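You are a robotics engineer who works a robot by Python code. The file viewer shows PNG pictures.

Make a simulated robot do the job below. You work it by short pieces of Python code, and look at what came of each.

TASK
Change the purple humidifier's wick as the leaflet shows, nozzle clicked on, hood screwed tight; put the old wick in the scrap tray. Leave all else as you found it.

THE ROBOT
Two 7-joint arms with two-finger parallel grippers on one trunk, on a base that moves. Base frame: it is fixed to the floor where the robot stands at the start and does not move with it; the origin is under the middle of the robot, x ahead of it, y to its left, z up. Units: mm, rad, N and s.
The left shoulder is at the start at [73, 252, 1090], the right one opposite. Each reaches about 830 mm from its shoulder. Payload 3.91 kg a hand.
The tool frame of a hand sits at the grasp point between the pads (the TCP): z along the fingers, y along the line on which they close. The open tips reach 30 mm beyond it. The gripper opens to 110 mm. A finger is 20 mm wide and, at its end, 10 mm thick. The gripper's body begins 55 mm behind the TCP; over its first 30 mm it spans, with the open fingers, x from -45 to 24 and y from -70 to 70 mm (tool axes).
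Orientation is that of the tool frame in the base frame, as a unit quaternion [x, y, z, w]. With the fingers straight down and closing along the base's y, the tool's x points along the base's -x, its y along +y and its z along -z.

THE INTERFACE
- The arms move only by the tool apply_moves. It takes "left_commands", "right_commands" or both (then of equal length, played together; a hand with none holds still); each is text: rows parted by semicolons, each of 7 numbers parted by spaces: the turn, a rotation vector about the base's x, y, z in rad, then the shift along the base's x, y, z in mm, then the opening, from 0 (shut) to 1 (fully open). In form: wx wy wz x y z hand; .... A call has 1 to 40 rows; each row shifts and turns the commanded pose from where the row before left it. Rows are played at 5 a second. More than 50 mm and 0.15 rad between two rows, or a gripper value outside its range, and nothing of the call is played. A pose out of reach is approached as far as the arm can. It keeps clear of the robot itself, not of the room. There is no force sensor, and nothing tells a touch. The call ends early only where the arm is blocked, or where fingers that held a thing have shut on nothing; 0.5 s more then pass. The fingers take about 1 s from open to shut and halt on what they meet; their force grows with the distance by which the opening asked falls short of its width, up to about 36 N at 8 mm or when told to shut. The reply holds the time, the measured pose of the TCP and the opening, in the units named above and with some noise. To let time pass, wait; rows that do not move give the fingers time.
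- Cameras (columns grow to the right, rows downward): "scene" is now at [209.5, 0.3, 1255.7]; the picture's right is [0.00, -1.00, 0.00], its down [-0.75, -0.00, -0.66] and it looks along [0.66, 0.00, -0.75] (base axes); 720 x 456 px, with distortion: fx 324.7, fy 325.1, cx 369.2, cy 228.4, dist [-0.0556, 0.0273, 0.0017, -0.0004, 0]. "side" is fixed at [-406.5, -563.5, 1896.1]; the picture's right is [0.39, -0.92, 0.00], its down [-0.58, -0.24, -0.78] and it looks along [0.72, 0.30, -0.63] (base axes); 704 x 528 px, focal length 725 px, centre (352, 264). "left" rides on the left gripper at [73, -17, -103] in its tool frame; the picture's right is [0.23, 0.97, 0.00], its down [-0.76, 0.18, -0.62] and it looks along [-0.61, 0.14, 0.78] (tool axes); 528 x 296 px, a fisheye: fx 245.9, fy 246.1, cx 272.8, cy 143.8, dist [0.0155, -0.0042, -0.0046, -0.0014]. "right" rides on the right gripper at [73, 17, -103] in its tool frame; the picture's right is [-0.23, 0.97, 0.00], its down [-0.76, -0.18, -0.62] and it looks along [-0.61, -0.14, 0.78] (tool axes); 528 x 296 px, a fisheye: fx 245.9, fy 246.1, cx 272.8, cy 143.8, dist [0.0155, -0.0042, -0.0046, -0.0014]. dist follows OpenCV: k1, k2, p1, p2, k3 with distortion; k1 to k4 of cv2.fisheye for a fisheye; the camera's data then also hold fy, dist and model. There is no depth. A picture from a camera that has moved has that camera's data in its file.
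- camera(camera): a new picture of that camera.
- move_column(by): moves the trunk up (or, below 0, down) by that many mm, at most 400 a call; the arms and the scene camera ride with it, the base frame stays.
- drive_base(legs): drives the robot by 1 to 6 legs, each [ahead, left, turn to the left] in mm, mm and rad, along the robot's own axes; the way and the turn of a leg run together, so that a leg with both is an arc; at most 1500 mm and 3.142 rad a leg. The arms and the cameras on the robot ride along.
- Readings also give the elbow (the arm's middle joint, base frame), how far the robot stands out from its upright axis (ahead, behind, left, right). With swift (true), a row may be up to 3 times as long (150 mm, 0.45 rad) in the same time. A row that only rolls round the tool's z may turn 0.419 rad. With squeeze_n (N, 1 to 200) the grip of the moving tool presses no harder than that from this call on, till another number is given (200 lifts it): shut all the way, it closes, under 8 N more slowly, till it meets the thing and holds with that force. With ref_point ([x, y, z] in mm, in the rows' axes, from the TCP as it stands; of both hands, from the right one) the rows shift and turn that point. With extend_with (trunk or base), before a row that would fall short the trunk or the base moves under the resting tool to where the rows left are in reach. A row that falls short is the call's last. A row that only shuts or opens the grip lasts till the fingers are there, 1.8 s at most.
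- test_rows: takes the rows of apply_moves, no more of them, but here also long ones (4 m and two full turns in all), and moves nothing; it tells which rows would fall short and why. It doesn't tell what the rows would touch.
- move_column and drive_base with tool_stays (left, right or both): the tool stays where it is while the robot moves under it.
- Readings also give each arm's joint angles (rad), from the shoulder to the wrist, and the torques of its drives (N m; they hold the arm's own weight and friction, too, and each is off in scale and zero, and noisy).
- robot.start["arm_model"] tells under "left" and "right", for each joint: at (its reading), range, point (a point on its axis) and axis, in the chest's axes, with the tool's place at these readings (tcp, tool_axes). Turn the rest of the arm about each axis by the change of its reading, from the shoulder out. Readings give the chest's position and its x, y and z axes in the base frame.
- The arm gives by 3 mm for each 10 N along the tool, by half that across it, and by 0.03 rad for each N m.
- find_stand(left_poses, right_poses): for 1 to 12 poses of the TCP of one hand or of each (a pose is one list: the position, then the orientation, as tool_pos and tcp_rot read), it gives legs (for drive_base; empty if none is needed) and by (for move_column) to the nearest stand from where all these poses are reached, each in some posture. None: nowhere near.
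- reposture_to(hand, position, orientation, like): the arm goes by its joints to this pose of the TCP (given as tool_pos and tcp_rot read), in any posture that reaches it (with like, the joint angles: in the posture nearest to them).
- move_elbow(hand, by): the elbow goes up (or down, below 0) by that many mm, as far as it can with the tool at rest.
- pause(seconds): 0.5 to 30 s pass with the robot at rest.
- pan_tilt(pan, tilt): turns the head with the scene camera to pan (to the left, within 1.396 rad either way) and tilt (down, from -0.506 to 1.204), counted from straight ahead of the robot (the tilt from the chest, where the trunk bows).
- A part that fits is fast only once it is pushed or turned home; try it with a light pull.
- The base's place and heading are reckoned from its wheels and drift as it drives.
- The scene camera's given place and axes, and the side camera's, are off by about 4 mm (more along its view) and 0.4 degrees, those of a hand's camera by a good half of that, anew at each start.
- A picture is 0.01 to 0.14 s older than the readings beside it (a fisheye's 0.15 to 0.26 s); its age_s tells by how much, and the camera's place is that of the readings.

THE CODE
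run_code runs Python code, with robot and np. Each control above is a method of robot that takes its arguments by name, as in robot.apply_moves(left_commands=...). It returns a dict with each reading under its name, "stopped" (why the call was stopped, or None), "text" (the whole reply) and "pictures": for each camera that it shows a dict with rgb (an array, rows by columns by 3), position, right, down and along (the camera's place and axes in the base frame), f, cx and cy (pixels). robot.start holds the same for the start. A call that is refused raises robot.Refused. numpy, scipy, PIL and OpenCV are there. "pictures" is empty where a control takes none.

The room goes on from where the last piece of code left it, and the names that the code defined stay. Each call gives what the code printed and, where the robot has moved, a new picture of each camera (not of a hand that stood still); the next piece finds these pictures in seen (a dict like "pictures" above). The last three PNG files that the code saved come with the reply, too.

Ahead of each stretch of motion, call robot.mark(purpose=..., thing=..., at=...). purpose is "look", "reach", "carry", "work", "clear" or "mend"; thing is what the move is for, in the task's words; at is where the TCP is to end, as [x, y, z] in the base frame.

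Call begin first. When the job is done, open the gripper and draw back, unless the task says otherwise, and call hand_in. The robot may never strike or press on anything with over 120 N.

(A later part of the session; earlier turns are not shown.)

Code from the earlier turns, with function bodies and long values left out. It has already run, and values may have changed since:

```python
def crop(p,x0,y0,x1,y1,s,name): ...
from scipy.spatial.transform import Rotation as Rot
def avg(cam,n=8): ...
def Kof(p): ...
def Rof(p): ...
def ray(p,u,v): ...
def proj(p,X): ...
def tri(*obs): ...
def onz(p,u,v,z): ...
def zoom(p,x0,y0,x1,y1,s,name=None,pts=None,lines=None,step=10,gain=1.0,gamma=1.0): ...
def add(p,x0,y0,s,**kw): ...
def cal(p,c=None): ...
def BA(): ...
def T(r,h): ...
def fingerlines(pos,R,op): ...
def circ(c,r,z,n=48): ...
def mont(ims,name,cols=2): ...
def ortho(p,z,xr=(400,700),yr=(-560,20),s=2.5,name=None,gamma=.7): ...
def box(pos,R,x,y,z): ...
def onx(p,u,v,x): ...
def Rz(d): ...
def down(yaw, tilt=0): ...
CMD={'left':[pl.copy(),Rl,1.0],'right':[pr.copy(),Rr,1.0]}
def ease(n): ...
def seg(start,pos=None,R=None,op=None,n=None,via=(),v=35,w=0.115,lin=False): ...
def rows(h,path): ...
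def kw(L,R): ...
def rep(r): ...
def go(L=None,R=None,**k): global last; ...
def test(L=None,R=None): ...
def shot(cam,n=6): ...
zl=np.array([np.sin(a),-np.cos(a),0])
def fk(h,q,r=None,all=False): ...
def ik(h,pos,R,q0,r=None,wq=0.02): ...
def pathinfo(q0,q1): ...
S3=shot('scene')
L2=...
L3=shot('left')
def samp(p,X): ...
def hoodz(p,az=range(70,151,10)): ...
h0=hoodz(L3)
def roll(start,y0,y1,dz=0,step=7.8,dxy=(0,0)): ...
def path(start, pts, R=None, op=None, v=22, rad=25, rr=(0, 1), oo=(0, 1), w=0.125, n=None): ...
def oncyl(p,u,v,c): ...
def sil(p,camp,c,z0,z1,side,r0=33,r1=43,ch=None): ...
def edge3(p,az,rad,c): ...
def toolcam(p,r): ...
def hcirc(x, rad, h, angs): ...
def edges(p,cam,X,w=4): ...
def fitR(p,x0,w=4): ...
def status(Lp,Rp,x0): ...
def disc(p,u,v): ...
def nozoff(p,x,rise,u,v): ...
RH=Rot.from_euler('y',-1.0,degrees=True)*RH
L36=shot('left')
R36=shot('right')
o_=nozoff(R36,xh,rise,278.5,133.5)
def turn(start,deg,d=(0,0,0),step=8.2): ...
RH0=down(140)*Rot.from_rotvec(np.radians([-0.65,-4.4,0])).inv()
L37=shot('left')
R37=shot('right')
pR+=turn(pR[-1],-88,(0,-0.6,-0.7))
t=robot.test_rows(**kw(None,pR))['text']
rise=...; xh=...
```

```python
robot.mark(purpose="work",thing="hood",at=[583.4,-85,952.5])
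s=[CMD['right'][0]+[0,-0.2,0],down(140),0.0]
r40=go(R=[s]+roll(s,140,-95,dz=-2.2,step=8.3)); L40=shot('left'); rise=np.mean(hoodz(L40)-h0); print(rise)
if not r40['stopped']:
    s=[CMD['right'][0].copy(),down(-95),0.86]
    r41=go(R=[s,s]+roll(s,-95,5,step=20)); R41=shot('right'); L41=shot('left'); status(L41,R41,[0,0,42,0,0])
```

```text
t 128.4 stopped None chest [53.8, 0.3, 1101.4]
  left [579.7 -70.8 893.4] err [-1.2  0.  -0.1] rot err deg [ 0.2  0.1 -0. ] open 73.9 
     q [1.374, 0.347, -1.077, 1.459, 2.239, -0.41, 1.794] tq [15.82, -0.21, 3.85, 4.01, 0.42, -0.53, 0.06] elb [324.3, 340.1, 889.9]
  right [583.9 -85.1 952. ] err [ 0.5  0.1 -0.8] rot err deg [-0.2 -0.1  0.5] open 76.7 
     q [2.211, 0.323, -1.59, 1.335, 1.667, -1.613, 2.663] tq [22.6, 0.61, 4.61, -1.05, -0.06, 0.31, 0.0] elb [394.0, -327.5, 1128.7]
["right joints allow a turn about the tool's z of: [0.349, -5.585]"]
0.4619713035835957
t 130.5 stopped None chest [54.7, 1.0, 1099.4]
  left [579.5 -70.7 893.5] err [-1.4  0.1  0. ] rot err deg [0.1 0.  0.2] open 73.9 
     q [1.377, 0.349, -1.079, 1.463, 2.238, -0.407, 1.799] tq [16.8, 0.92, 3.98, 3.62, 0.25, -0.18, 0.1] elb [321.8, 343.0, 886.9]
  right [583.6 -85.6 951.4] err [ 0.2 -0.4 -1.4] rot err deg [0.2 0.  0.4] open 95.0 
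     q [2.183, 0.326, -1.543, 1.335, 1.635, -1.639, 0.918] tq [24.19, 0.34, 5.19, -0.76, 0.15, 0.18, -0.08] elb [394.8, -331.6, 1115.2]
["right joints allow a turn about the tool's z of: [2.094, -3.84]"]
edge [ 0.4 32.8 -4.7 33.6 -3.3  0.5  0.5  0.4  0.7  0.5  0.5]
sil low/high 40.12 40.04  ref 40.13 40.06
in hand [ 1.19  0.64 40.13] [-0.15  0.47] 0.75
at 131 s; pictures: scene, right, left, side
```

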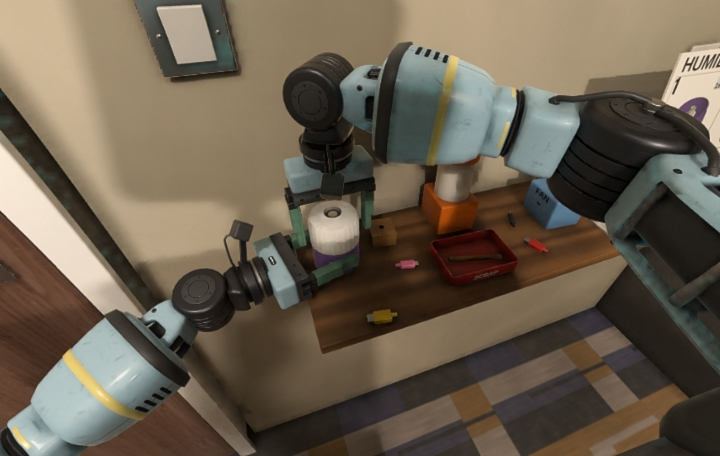

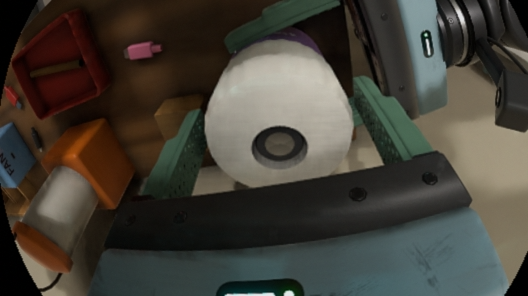

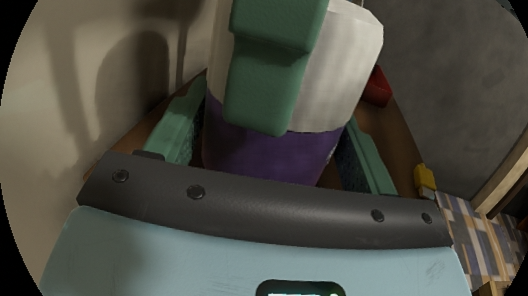

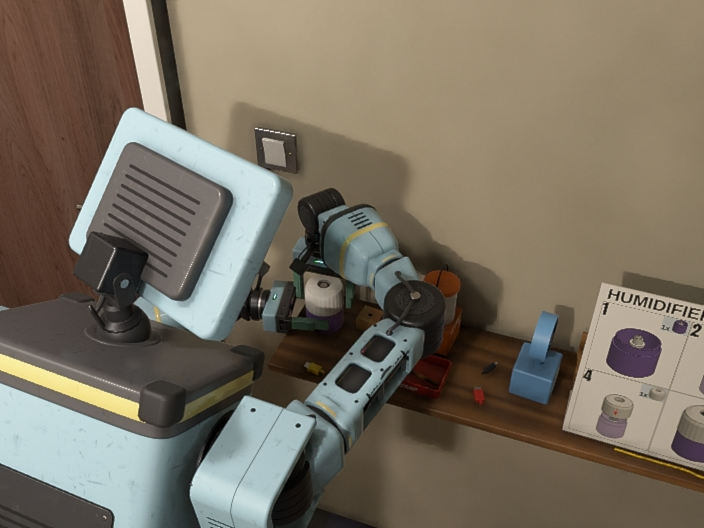

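```python
robot.mark(purpose="work",thing="hood",at=[583.1,-85,952.5])
s=[np.array([583.1,-85,953.]),down(5),0.0]
r=go(R=[s]+roll(s,5,-32,dz=-.3,step=7.5)); yaw=-32
while yaw>-70 and not r['stopped'] and r['right_joint torques'][6]<0.9:
    r=go(R=roll(CMD['right'],yaw,yaw-4,step=4)); yaw-=4; print('yaw',yaw)
r42=r; L42=shot('left'); R42=shot('right'); S42=shot('scene')
print((hoodz(L42)-h0).round(2))
mont([zoom(cal(L42),190,20,410,200,3.5,gamma=.7,step=20),zoom(cal(L3),190,20,410,200,3.5,gamma=.7,step=20)],'c.png')
```

```text
t 132.6 stopped None chest [55.1, 0.3, 1099.4]
  left [579.5 -70.6 893.5] err [-1.4  0.2  0. ] rot err deg [0.1 0.  0.2] open 73.9 
     q [1.379, 0.349, -1.077, 1.464, 2.238, -0.408, 1.799] tq [16.35, -0.15, 4.06, 3.58, 0.31, -0.27, 0.04] elb [321.8, 343.0, 886.9]
  right [583.8 -86.6 950.4] err [ 0.7 -1.6 -2.3] rot err deg [ 0.1 -0.   0.3] open 75.6 
     q [2.199, 0.326, -1.564, 1.339, 1.649, -1.627, 1.567] tq [23.83, 0.54, 5.37, -0.79, 0.09, 0.21, -0.07] elb [397.1, -330.2, 1123.2]
["right joints allow a turn about the tool's z of: [1.396, -4.538]"]
t 133.1 stopped None chest [55.1, 0.3, 1099.4]
  left [579.5 -70.6 893.5] err [-1.4  0.2  0. ] rot err deg [ 0.2  0.1 -0. ] open 73.9 
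     q [1.379, 0.349, -1.077, 1.464, 2.238, -0.408, 1.799] tq [16.47, 0.03, 4.02, 3.6, 0.34, -0.24, 0.1] elb [321.8, 343.0, 886.9]
  right [583.8 -86.7 950.3] err [ 0.7 -1.7 -2.4] rot err deg [-0.  -0.1  0.5] open 75.6 
     q [2.197, 0.326, -1.562, 1.339, 1.648, -1.628, 1.635] tq [23.77, 0.54, 5.25, -0.9, 0.07, 0.19, -0.02] elb [396.2, -329.3, 1118.6]
["right joints allow a turn about the tool's z of: [1.396, -4.538]"]
yaw -36
t 133.7 stopped None chest [55.1, 0.3, 1099.4]
  left [579.5 -70.6 893.5] err [-1.4  0.2  0. ] rot err deg [ 0.2  0.1 -0.2] open 73.9 
     q [1.379, 0.349, -1.077, 1.463, 2.239, -0.412, 1.799] tq [16.51, -0.08, 4.09, 3.56, 0.31, -0.27, 0.04] elb [321.8, 343.0, 886.9]
  right [583.7 -86.8 950.3] err [ 0.6 -1.8 -2.4] rot err deg [0.  0.  0.6] open 75.6 
     q [2.197, 0.326, -1.56, 1.339, 1.648, -1.628, 1.702] tq [24.86, 0.46, 5.48, -0.93, 0.17, 0.05, 0.04] elb [396.2, -329.3, 1118.6]
["right joints allow a turn about the tool's z of: [1.222, -4.712]"]
yaw -40
t 134.3 stopped None chest [55.1, 0.3, 1099.4]
  left [579.4 -70.7 893.5] err [-1.5  0.1  0. ] rot err deg [ 0.1  0.  -0.2] open 73.9 
     q [1.379, 0.347, -1.075, 1.461, 2.239, -0.415, 1.796] tq [16.75, 0.57, 4.14, 3.51, 0.29, -0.21, 0.05] elb [321.8, 343.0, 886.9]
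  right [583.6 -86.9 950.3] err [ 0.5 -1.9 -2.4] rot err deg [-0.  -0.1  0.4] open 75.6 
     q [2.196, 0.328, -1.559, 1.34, 1.646, -1.63, 1.777] tq [24.39, 0.16, 5.47, -1.69, 0.08, 0.06, 0.1] elb [397.6, -328.6, 1118.5]
["right joints allow a turn about the tool's z of: [1.222, -4.712]"]
yaw -44
t 134.8 stopped None chest [55.2, 0.4, 1099.4]
  left [579.7 -70.4 893.4] err [-1.2  0.4 -0.1] rot err deg [ 0.2  0.1 -0.2] open 73.9 
     q [1.379, 0.347, -1.075, 1.459, 2.241, -0.417, 1.796] tq [16.41, -0.18, 4.09, 3.94, 0.33, -0.32, -0.01] elb [321.8, 343.0, 886.9]
  right [583.9 -86.6 950.2] err [ 0.8 -1.6 -2.5] rot err deg [ 0.1 -0.2  0.6] open 75.6 
     q [2.194, 0.326, -1.557, 1.339, 1.644, -1.632, 1.841] tq [23.81, 0.87, 5.48, -1.18, -0.08, 0.39, 0.25] elb [396.8, -328.7, 1119.8]
["right joints allow a turn about the tool's z of: [1.222, -4.712]"]
yaw -48
t 135.2 stopped None chest [55.0, 0.3, 1099.1]
  left [579.9 -70.5 893.5] err [-1.   0.3  0. ] rot err deg [ 0.1  0.1 -0.3] open 73.9 
     q [1.381, 0.347, -1.075, 1.459, 2.241, -0.419, 1.799] tq [16.01, -0.78, 4.24, 4.29, 0.39, -0.44, -0.13] elb [323.7, 341.9, 887.3]
  right [584.1 -86.7 950.2] err [ 1.  -1.7 -2.5] rot err deg [0.  0.  1.3] open 75.6 
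     q [2.213, 0.325, -1.585, 1.333, 1.667, -1.614, 1.899] tq [24.24, 0.7, 5.06, -2.11, -0.3, 0.51, 0.31] elb [394.0, -330.1, 1123.9]
["right joints allow a turn about the tool's z of: [1.047, -4.887]"]
yaw -52
t 135.6 stopped None chest [55.2, 0.3, 1099.1]
  left [579.7 -70.4 893.4] err [-1.2  0.4 -0.1] rot err deg [ 0.1  0.1 -0.5] open 73.9 
     q [1.381, 0.347, -1.073, 1.457, 2.243, -0.422, 1.796] tq [16.46, -0.6, 4.15, 4.03, 0.41, -0.3, 0.0] elb [321.6, 338.3, 884.8]
  right [583.8 -86.7 950.1] err [ 0.7 -1.7 -2.6] rot err deg [ 0.  -0.2  1. ] open 75.6 
     q [2.213, 0.326, -1.585, 1.339, 1.667, -1.614, 1.972] tq [24.01, 0.83, 5.45, -1.81, -0.2, 0.43, 0.39] elb [394.0, -330.1, 1123.9]
["right joints allow a turn about the tool's z of: [1.047, -4.887]"]
yaw -56
t 136.2 stopped None chest [55.3, 0.2, 1099.0]
  left [579.4 -70.7 893.6] err [-1.5  0.1  0.1] rot err deg [ 0.1  0.2 -0.6] open 73.9 
     q [1.381, 0.346, -1.072, 1.457, 2.244, -0.426, 1.794] tq [16.81, -0.28, 4.05, 3.73, 0.36, -0.2, 0.04] elb [321.6, 338.3, 884.8]
  right [583.5 -87.  950.3] err [ 0.4 -2.  -2.4] rot err deg [0.  0.  0.9] open 75.6 
     q [2.213, 0.326, -1.583, 1.34, 1.665, -1.616, 2.046] tq [25.6, 0.54, 5.99, -2.21, -0.13, 0.42, 0.5] elb [394.0, -330.1, 1123.9]
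["right joints allow a turn about the tool's z of: [0.873, -5.061]"]
yaw -60
t 136.7 stopped None chest [55.3, 0.3, 1099.1]
  left [579.7 -70.5 893.5] err [-1.2  0.3  0. ] rot err deg [ 0.2  0.3 -0.5] open 73.9 
     q [1.379, 0.346, -1.072, 1.456, 2.244, -0.428, 1.794] tq [16.5, -0.18, 3.95, 4.46, 0.33, -0.17, 0.05] elb [321.6, 338.3, 884.8]
  right [583.7 -86.8 950.1] err [ 0.6 -1.8 -2.6] rot err deg [0.  0.  1.2] open 75.6 
     q [2.211, 0.326, -1.581, 1.339, 1.665, -1.616, 2.112] tq [25.16, 0.46, 5.4, -2.09, -0.23, 0.36, 0.56] elb [394.0, -330.1, 1123.9]
["right joints allow a turn about the tool's z of: [0.873, -5.061]"]
yaw -64
t 137.2 stopped None chest [55.3, 0.3, 1099.1]
  left [579.6 -70.7 893.9] err [-1.3  0.1  0.4] rot err deg [ 0.1  0.2 -1. ] open 73.9 
     q [1.381, 0.344, -1.07, 1.452, 2.248, -0.436, 1.792] tq [16.47, -0.29, 3.45, 4.16, 0.24, -0.16, 0.04] elb [321.8, 340.3, 885.9]
  right [583.6 -86.9 950.5] err [ 0.5 -1.9 -2.2] rot err deg [0.1 0.1 1.7] open 75.6 
     q [2.211, 0.326, -1.581, 1.337, 1.665, -1.62, 2.173] tq [25.59, 1.06, 5.88, -2.4, -0.46, 0.49, 0.78] elb [394.0, -330.1, 1123.9]
["right joints allow a turn about the tool's z of: [0.698, -5.061]"]
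yaw -68
t 137.8 stopped None chest [55.3, 0.3, 1099.1]
  left [577.9 -71.5 894.1] err [-3.  -0.7  0.6] rot err deg [ 0.   0.3 -2.2] open 73.9 
     q [1.381, 0.339, -1.059, 1.438, 2.257, -0.471, 1.78] tq [16.79, -0.96, 3.92, 4.59, 0.31, 0.18, -0.09] elb [322.6, 335.3, 887.2]
  right [583.1 -84.7 950.5] err [ 0.   0.3 -2.2] rot err deg [-0.1  0.2  3.1] open 75.6 
     q [2.21, 0.325, -1.578, 1.339, 1.665, -1.623, 2.217] tq [24.96, 1.94, 5.59, -3.43, -0.66, 0.95, 1.64] elb [396.2, -333.3, 1122.4]
["right joints allow a turn about the tool's z of: [0.698, -5.236]"]
yaw -72
[-0.74 -0.75 -0.68 -0.64 -0.69 -0.71 -0.69 -0.66 -0.9 ]
at 138 s; pictures: scene, right, left, side, c.png
```

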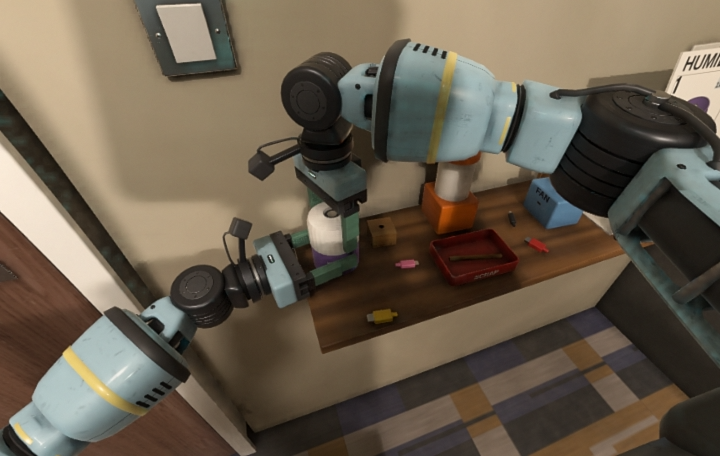

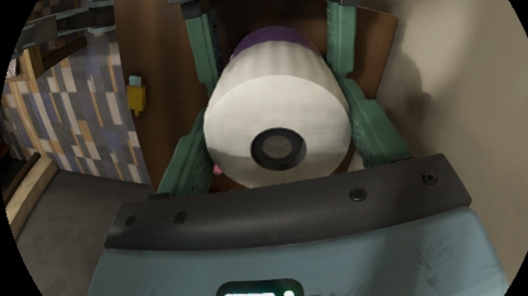

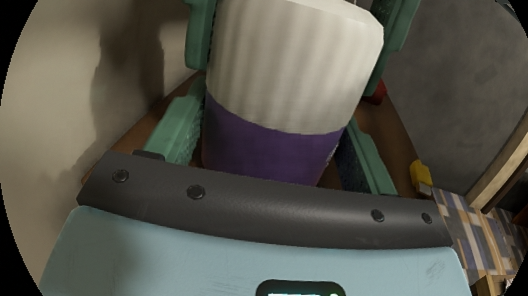

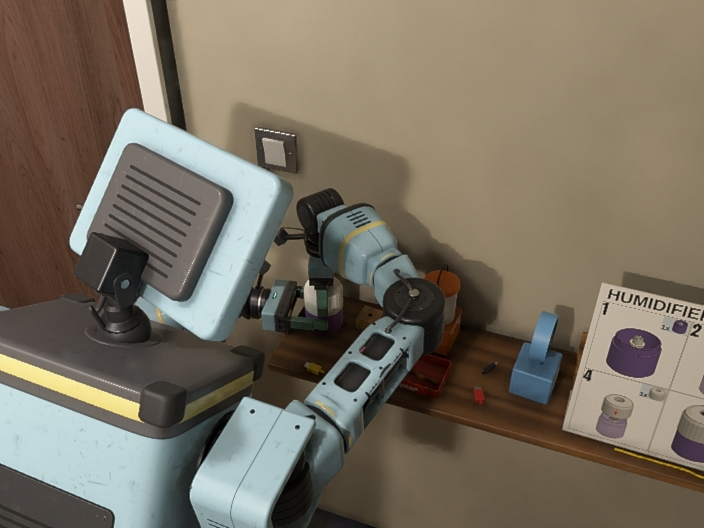

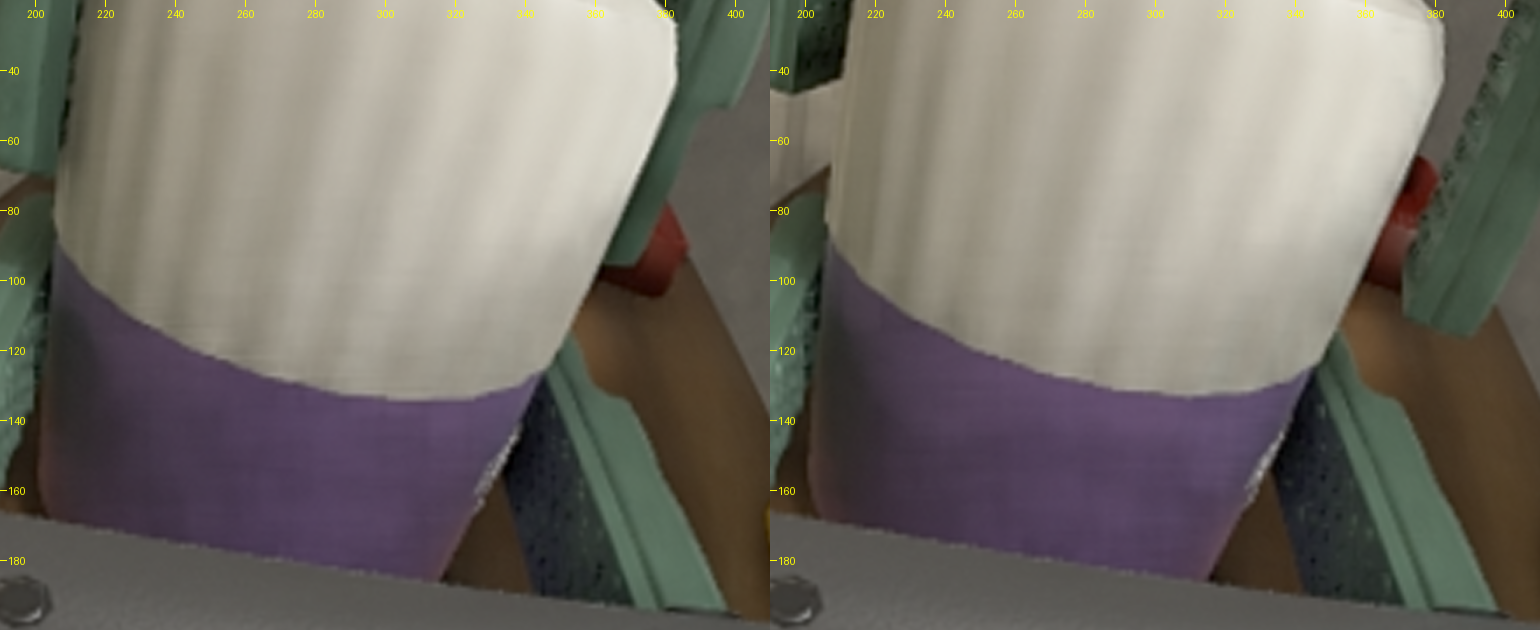

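```python
robot.mark(purpose="clear",thing="purple humidifier",at=[505,-170,1050])
s=[CMD['right'][0].copy(),CMD['right'][1],0.92]
pR=[s,s]+path(s,[s[0]+[0,0,65],[505,-170,1050]],None,1.0,v=18,rad=30)
l0=CMD['left']; l1=[l0[0],l0[1],1.0]
pL=[l0,l0,l1,l1,l1,l1]+path(l1,[l0[0]-zl*85+[-8,0,8]],n=7)
t=robot.test_rows(**kw(pL,pR))['text']; print(t)
if t.startswith('every'):
    r43=go(pL,pR); S43=shot('scene'); L43=shot('left'); R43=shot('right'); SD43=shot('side')
    mont([zoom(cal(S43),270,110,630,360,3.4,gamma=.8,step=20),zoom(cal(S3),270,110,630,360,3.4,gamma=.8,step=20)],'a.png',1)
    mont([zoom(cal(L43),190,0,370,170,4,gamma=.8,step=20),zoom(cal(L2),190,0,370,170,4,gamma=.8,step=20)],'b.png')
```

```text
every row is in reach
t 141.1 stopped None chest [55.8, 1.0, 1097.8]
  left [549.2  10.6 902.6] err [-1.7 -0.7  1.1] rot err deg [0.2 0.  0.3] open 109.7 
     q [1.29, 0.586, -1.0, 1.693, 2.264, -0.445, 1.826] tq [14.4, 3.81, 4.8, 2.92, 0.49, -0.21, 0.1] elb [282.3, 413.6, 888.7]
  right [ 504.7 -169.  1048.4] err [-0.3  1.  -1.6] rot err deg [ 0.  -0.2  0.3] open 108.7 
     q [2.361, 0.637, -1.47, 1.719, 1.815, -1.785, 2.37] tq [20.31, -0.94, 4.96, -2.22, 0.11, 0.09, -0.14] elb [347.2, -427.4, 1163.1]
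["left joints allow a turn about the tool's z of: [5.061, -1.571]", "right joints allow a turn about the tool's z of: [0.698, -5.411]"]
at 141 s; pictures: scene, right, left, side, a.png, b.png
```

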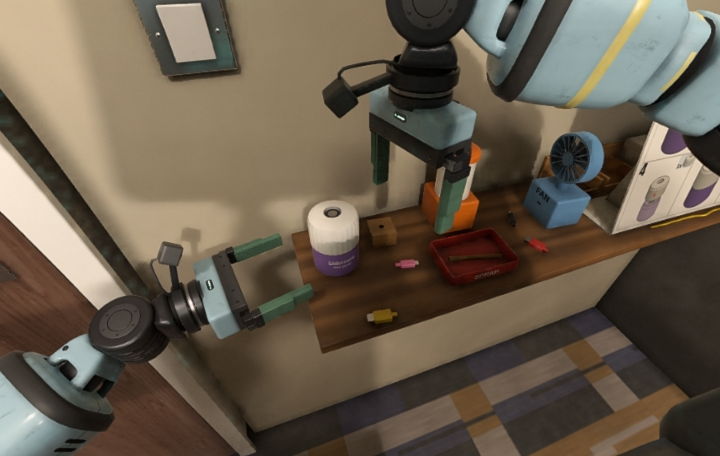

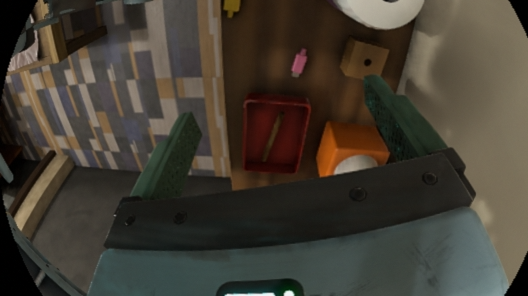

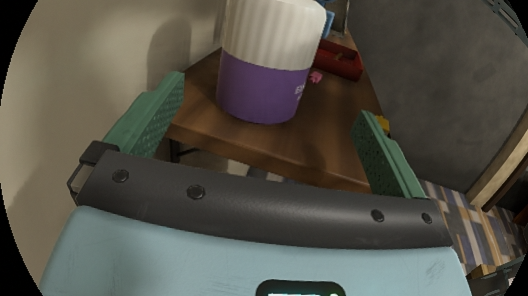

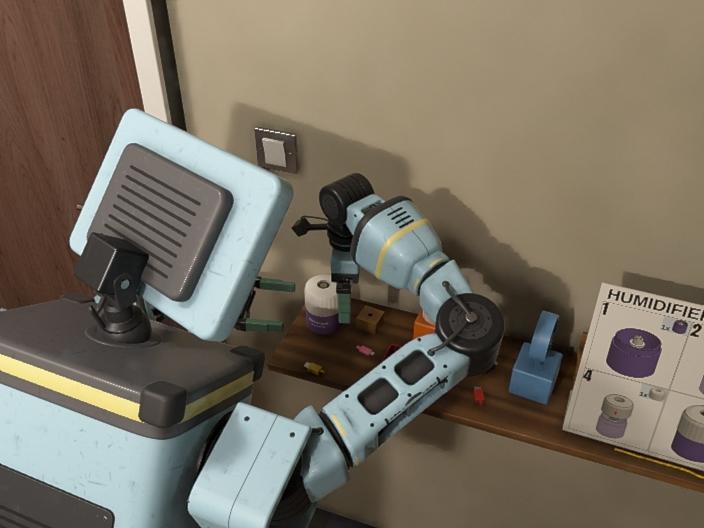

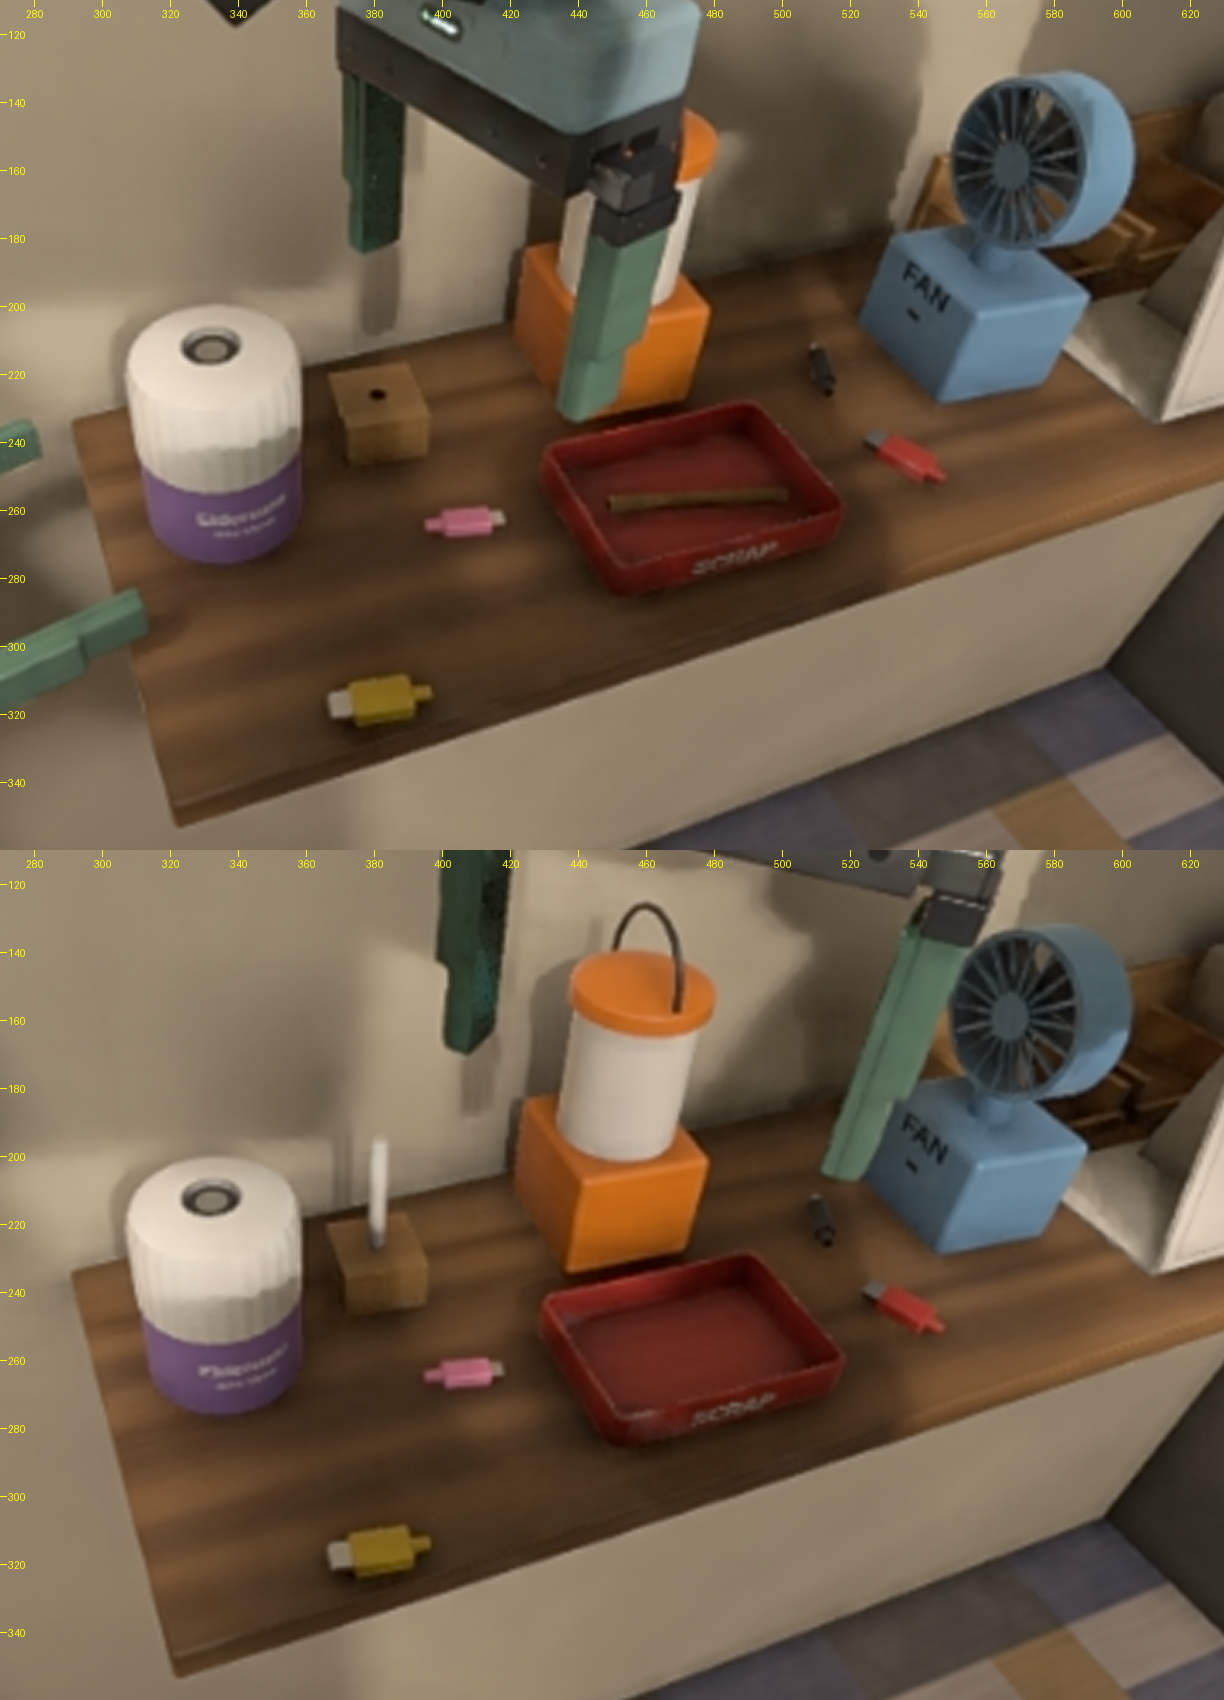

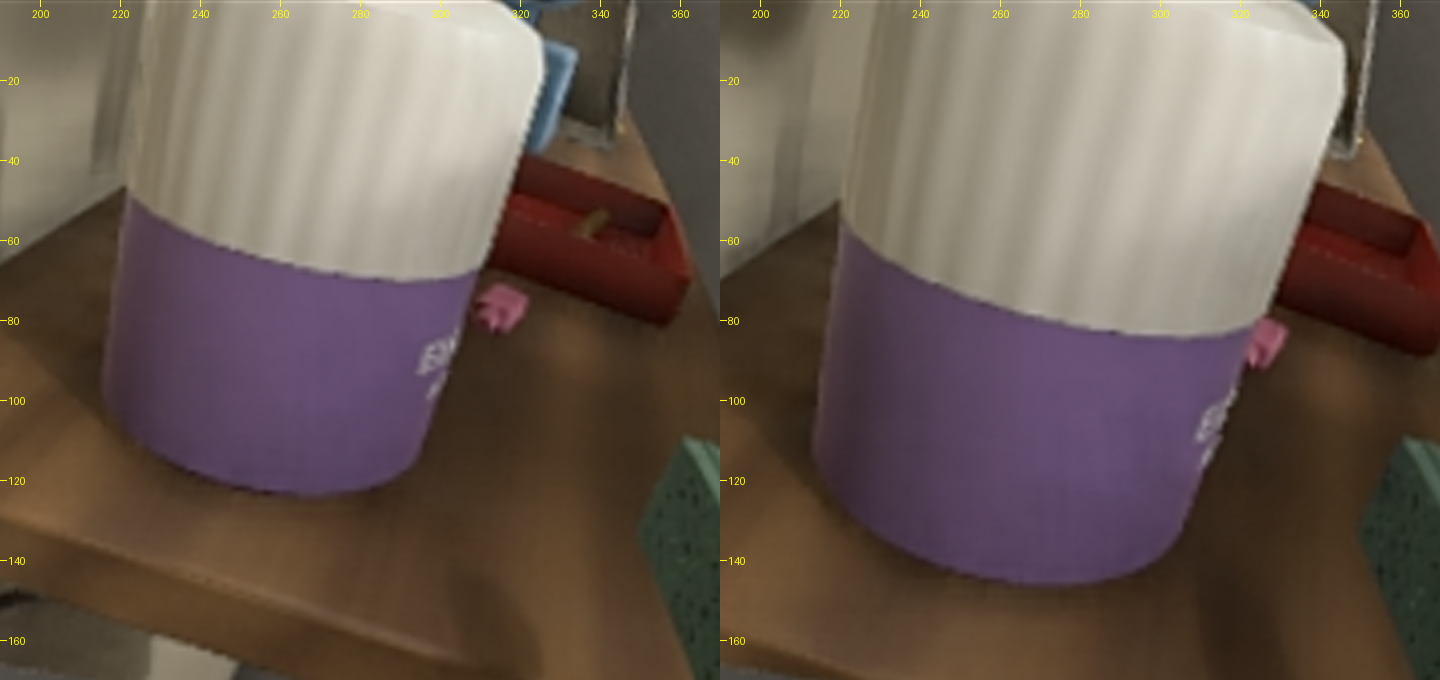

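Request:
hand_in()

```text
Handed in.
```

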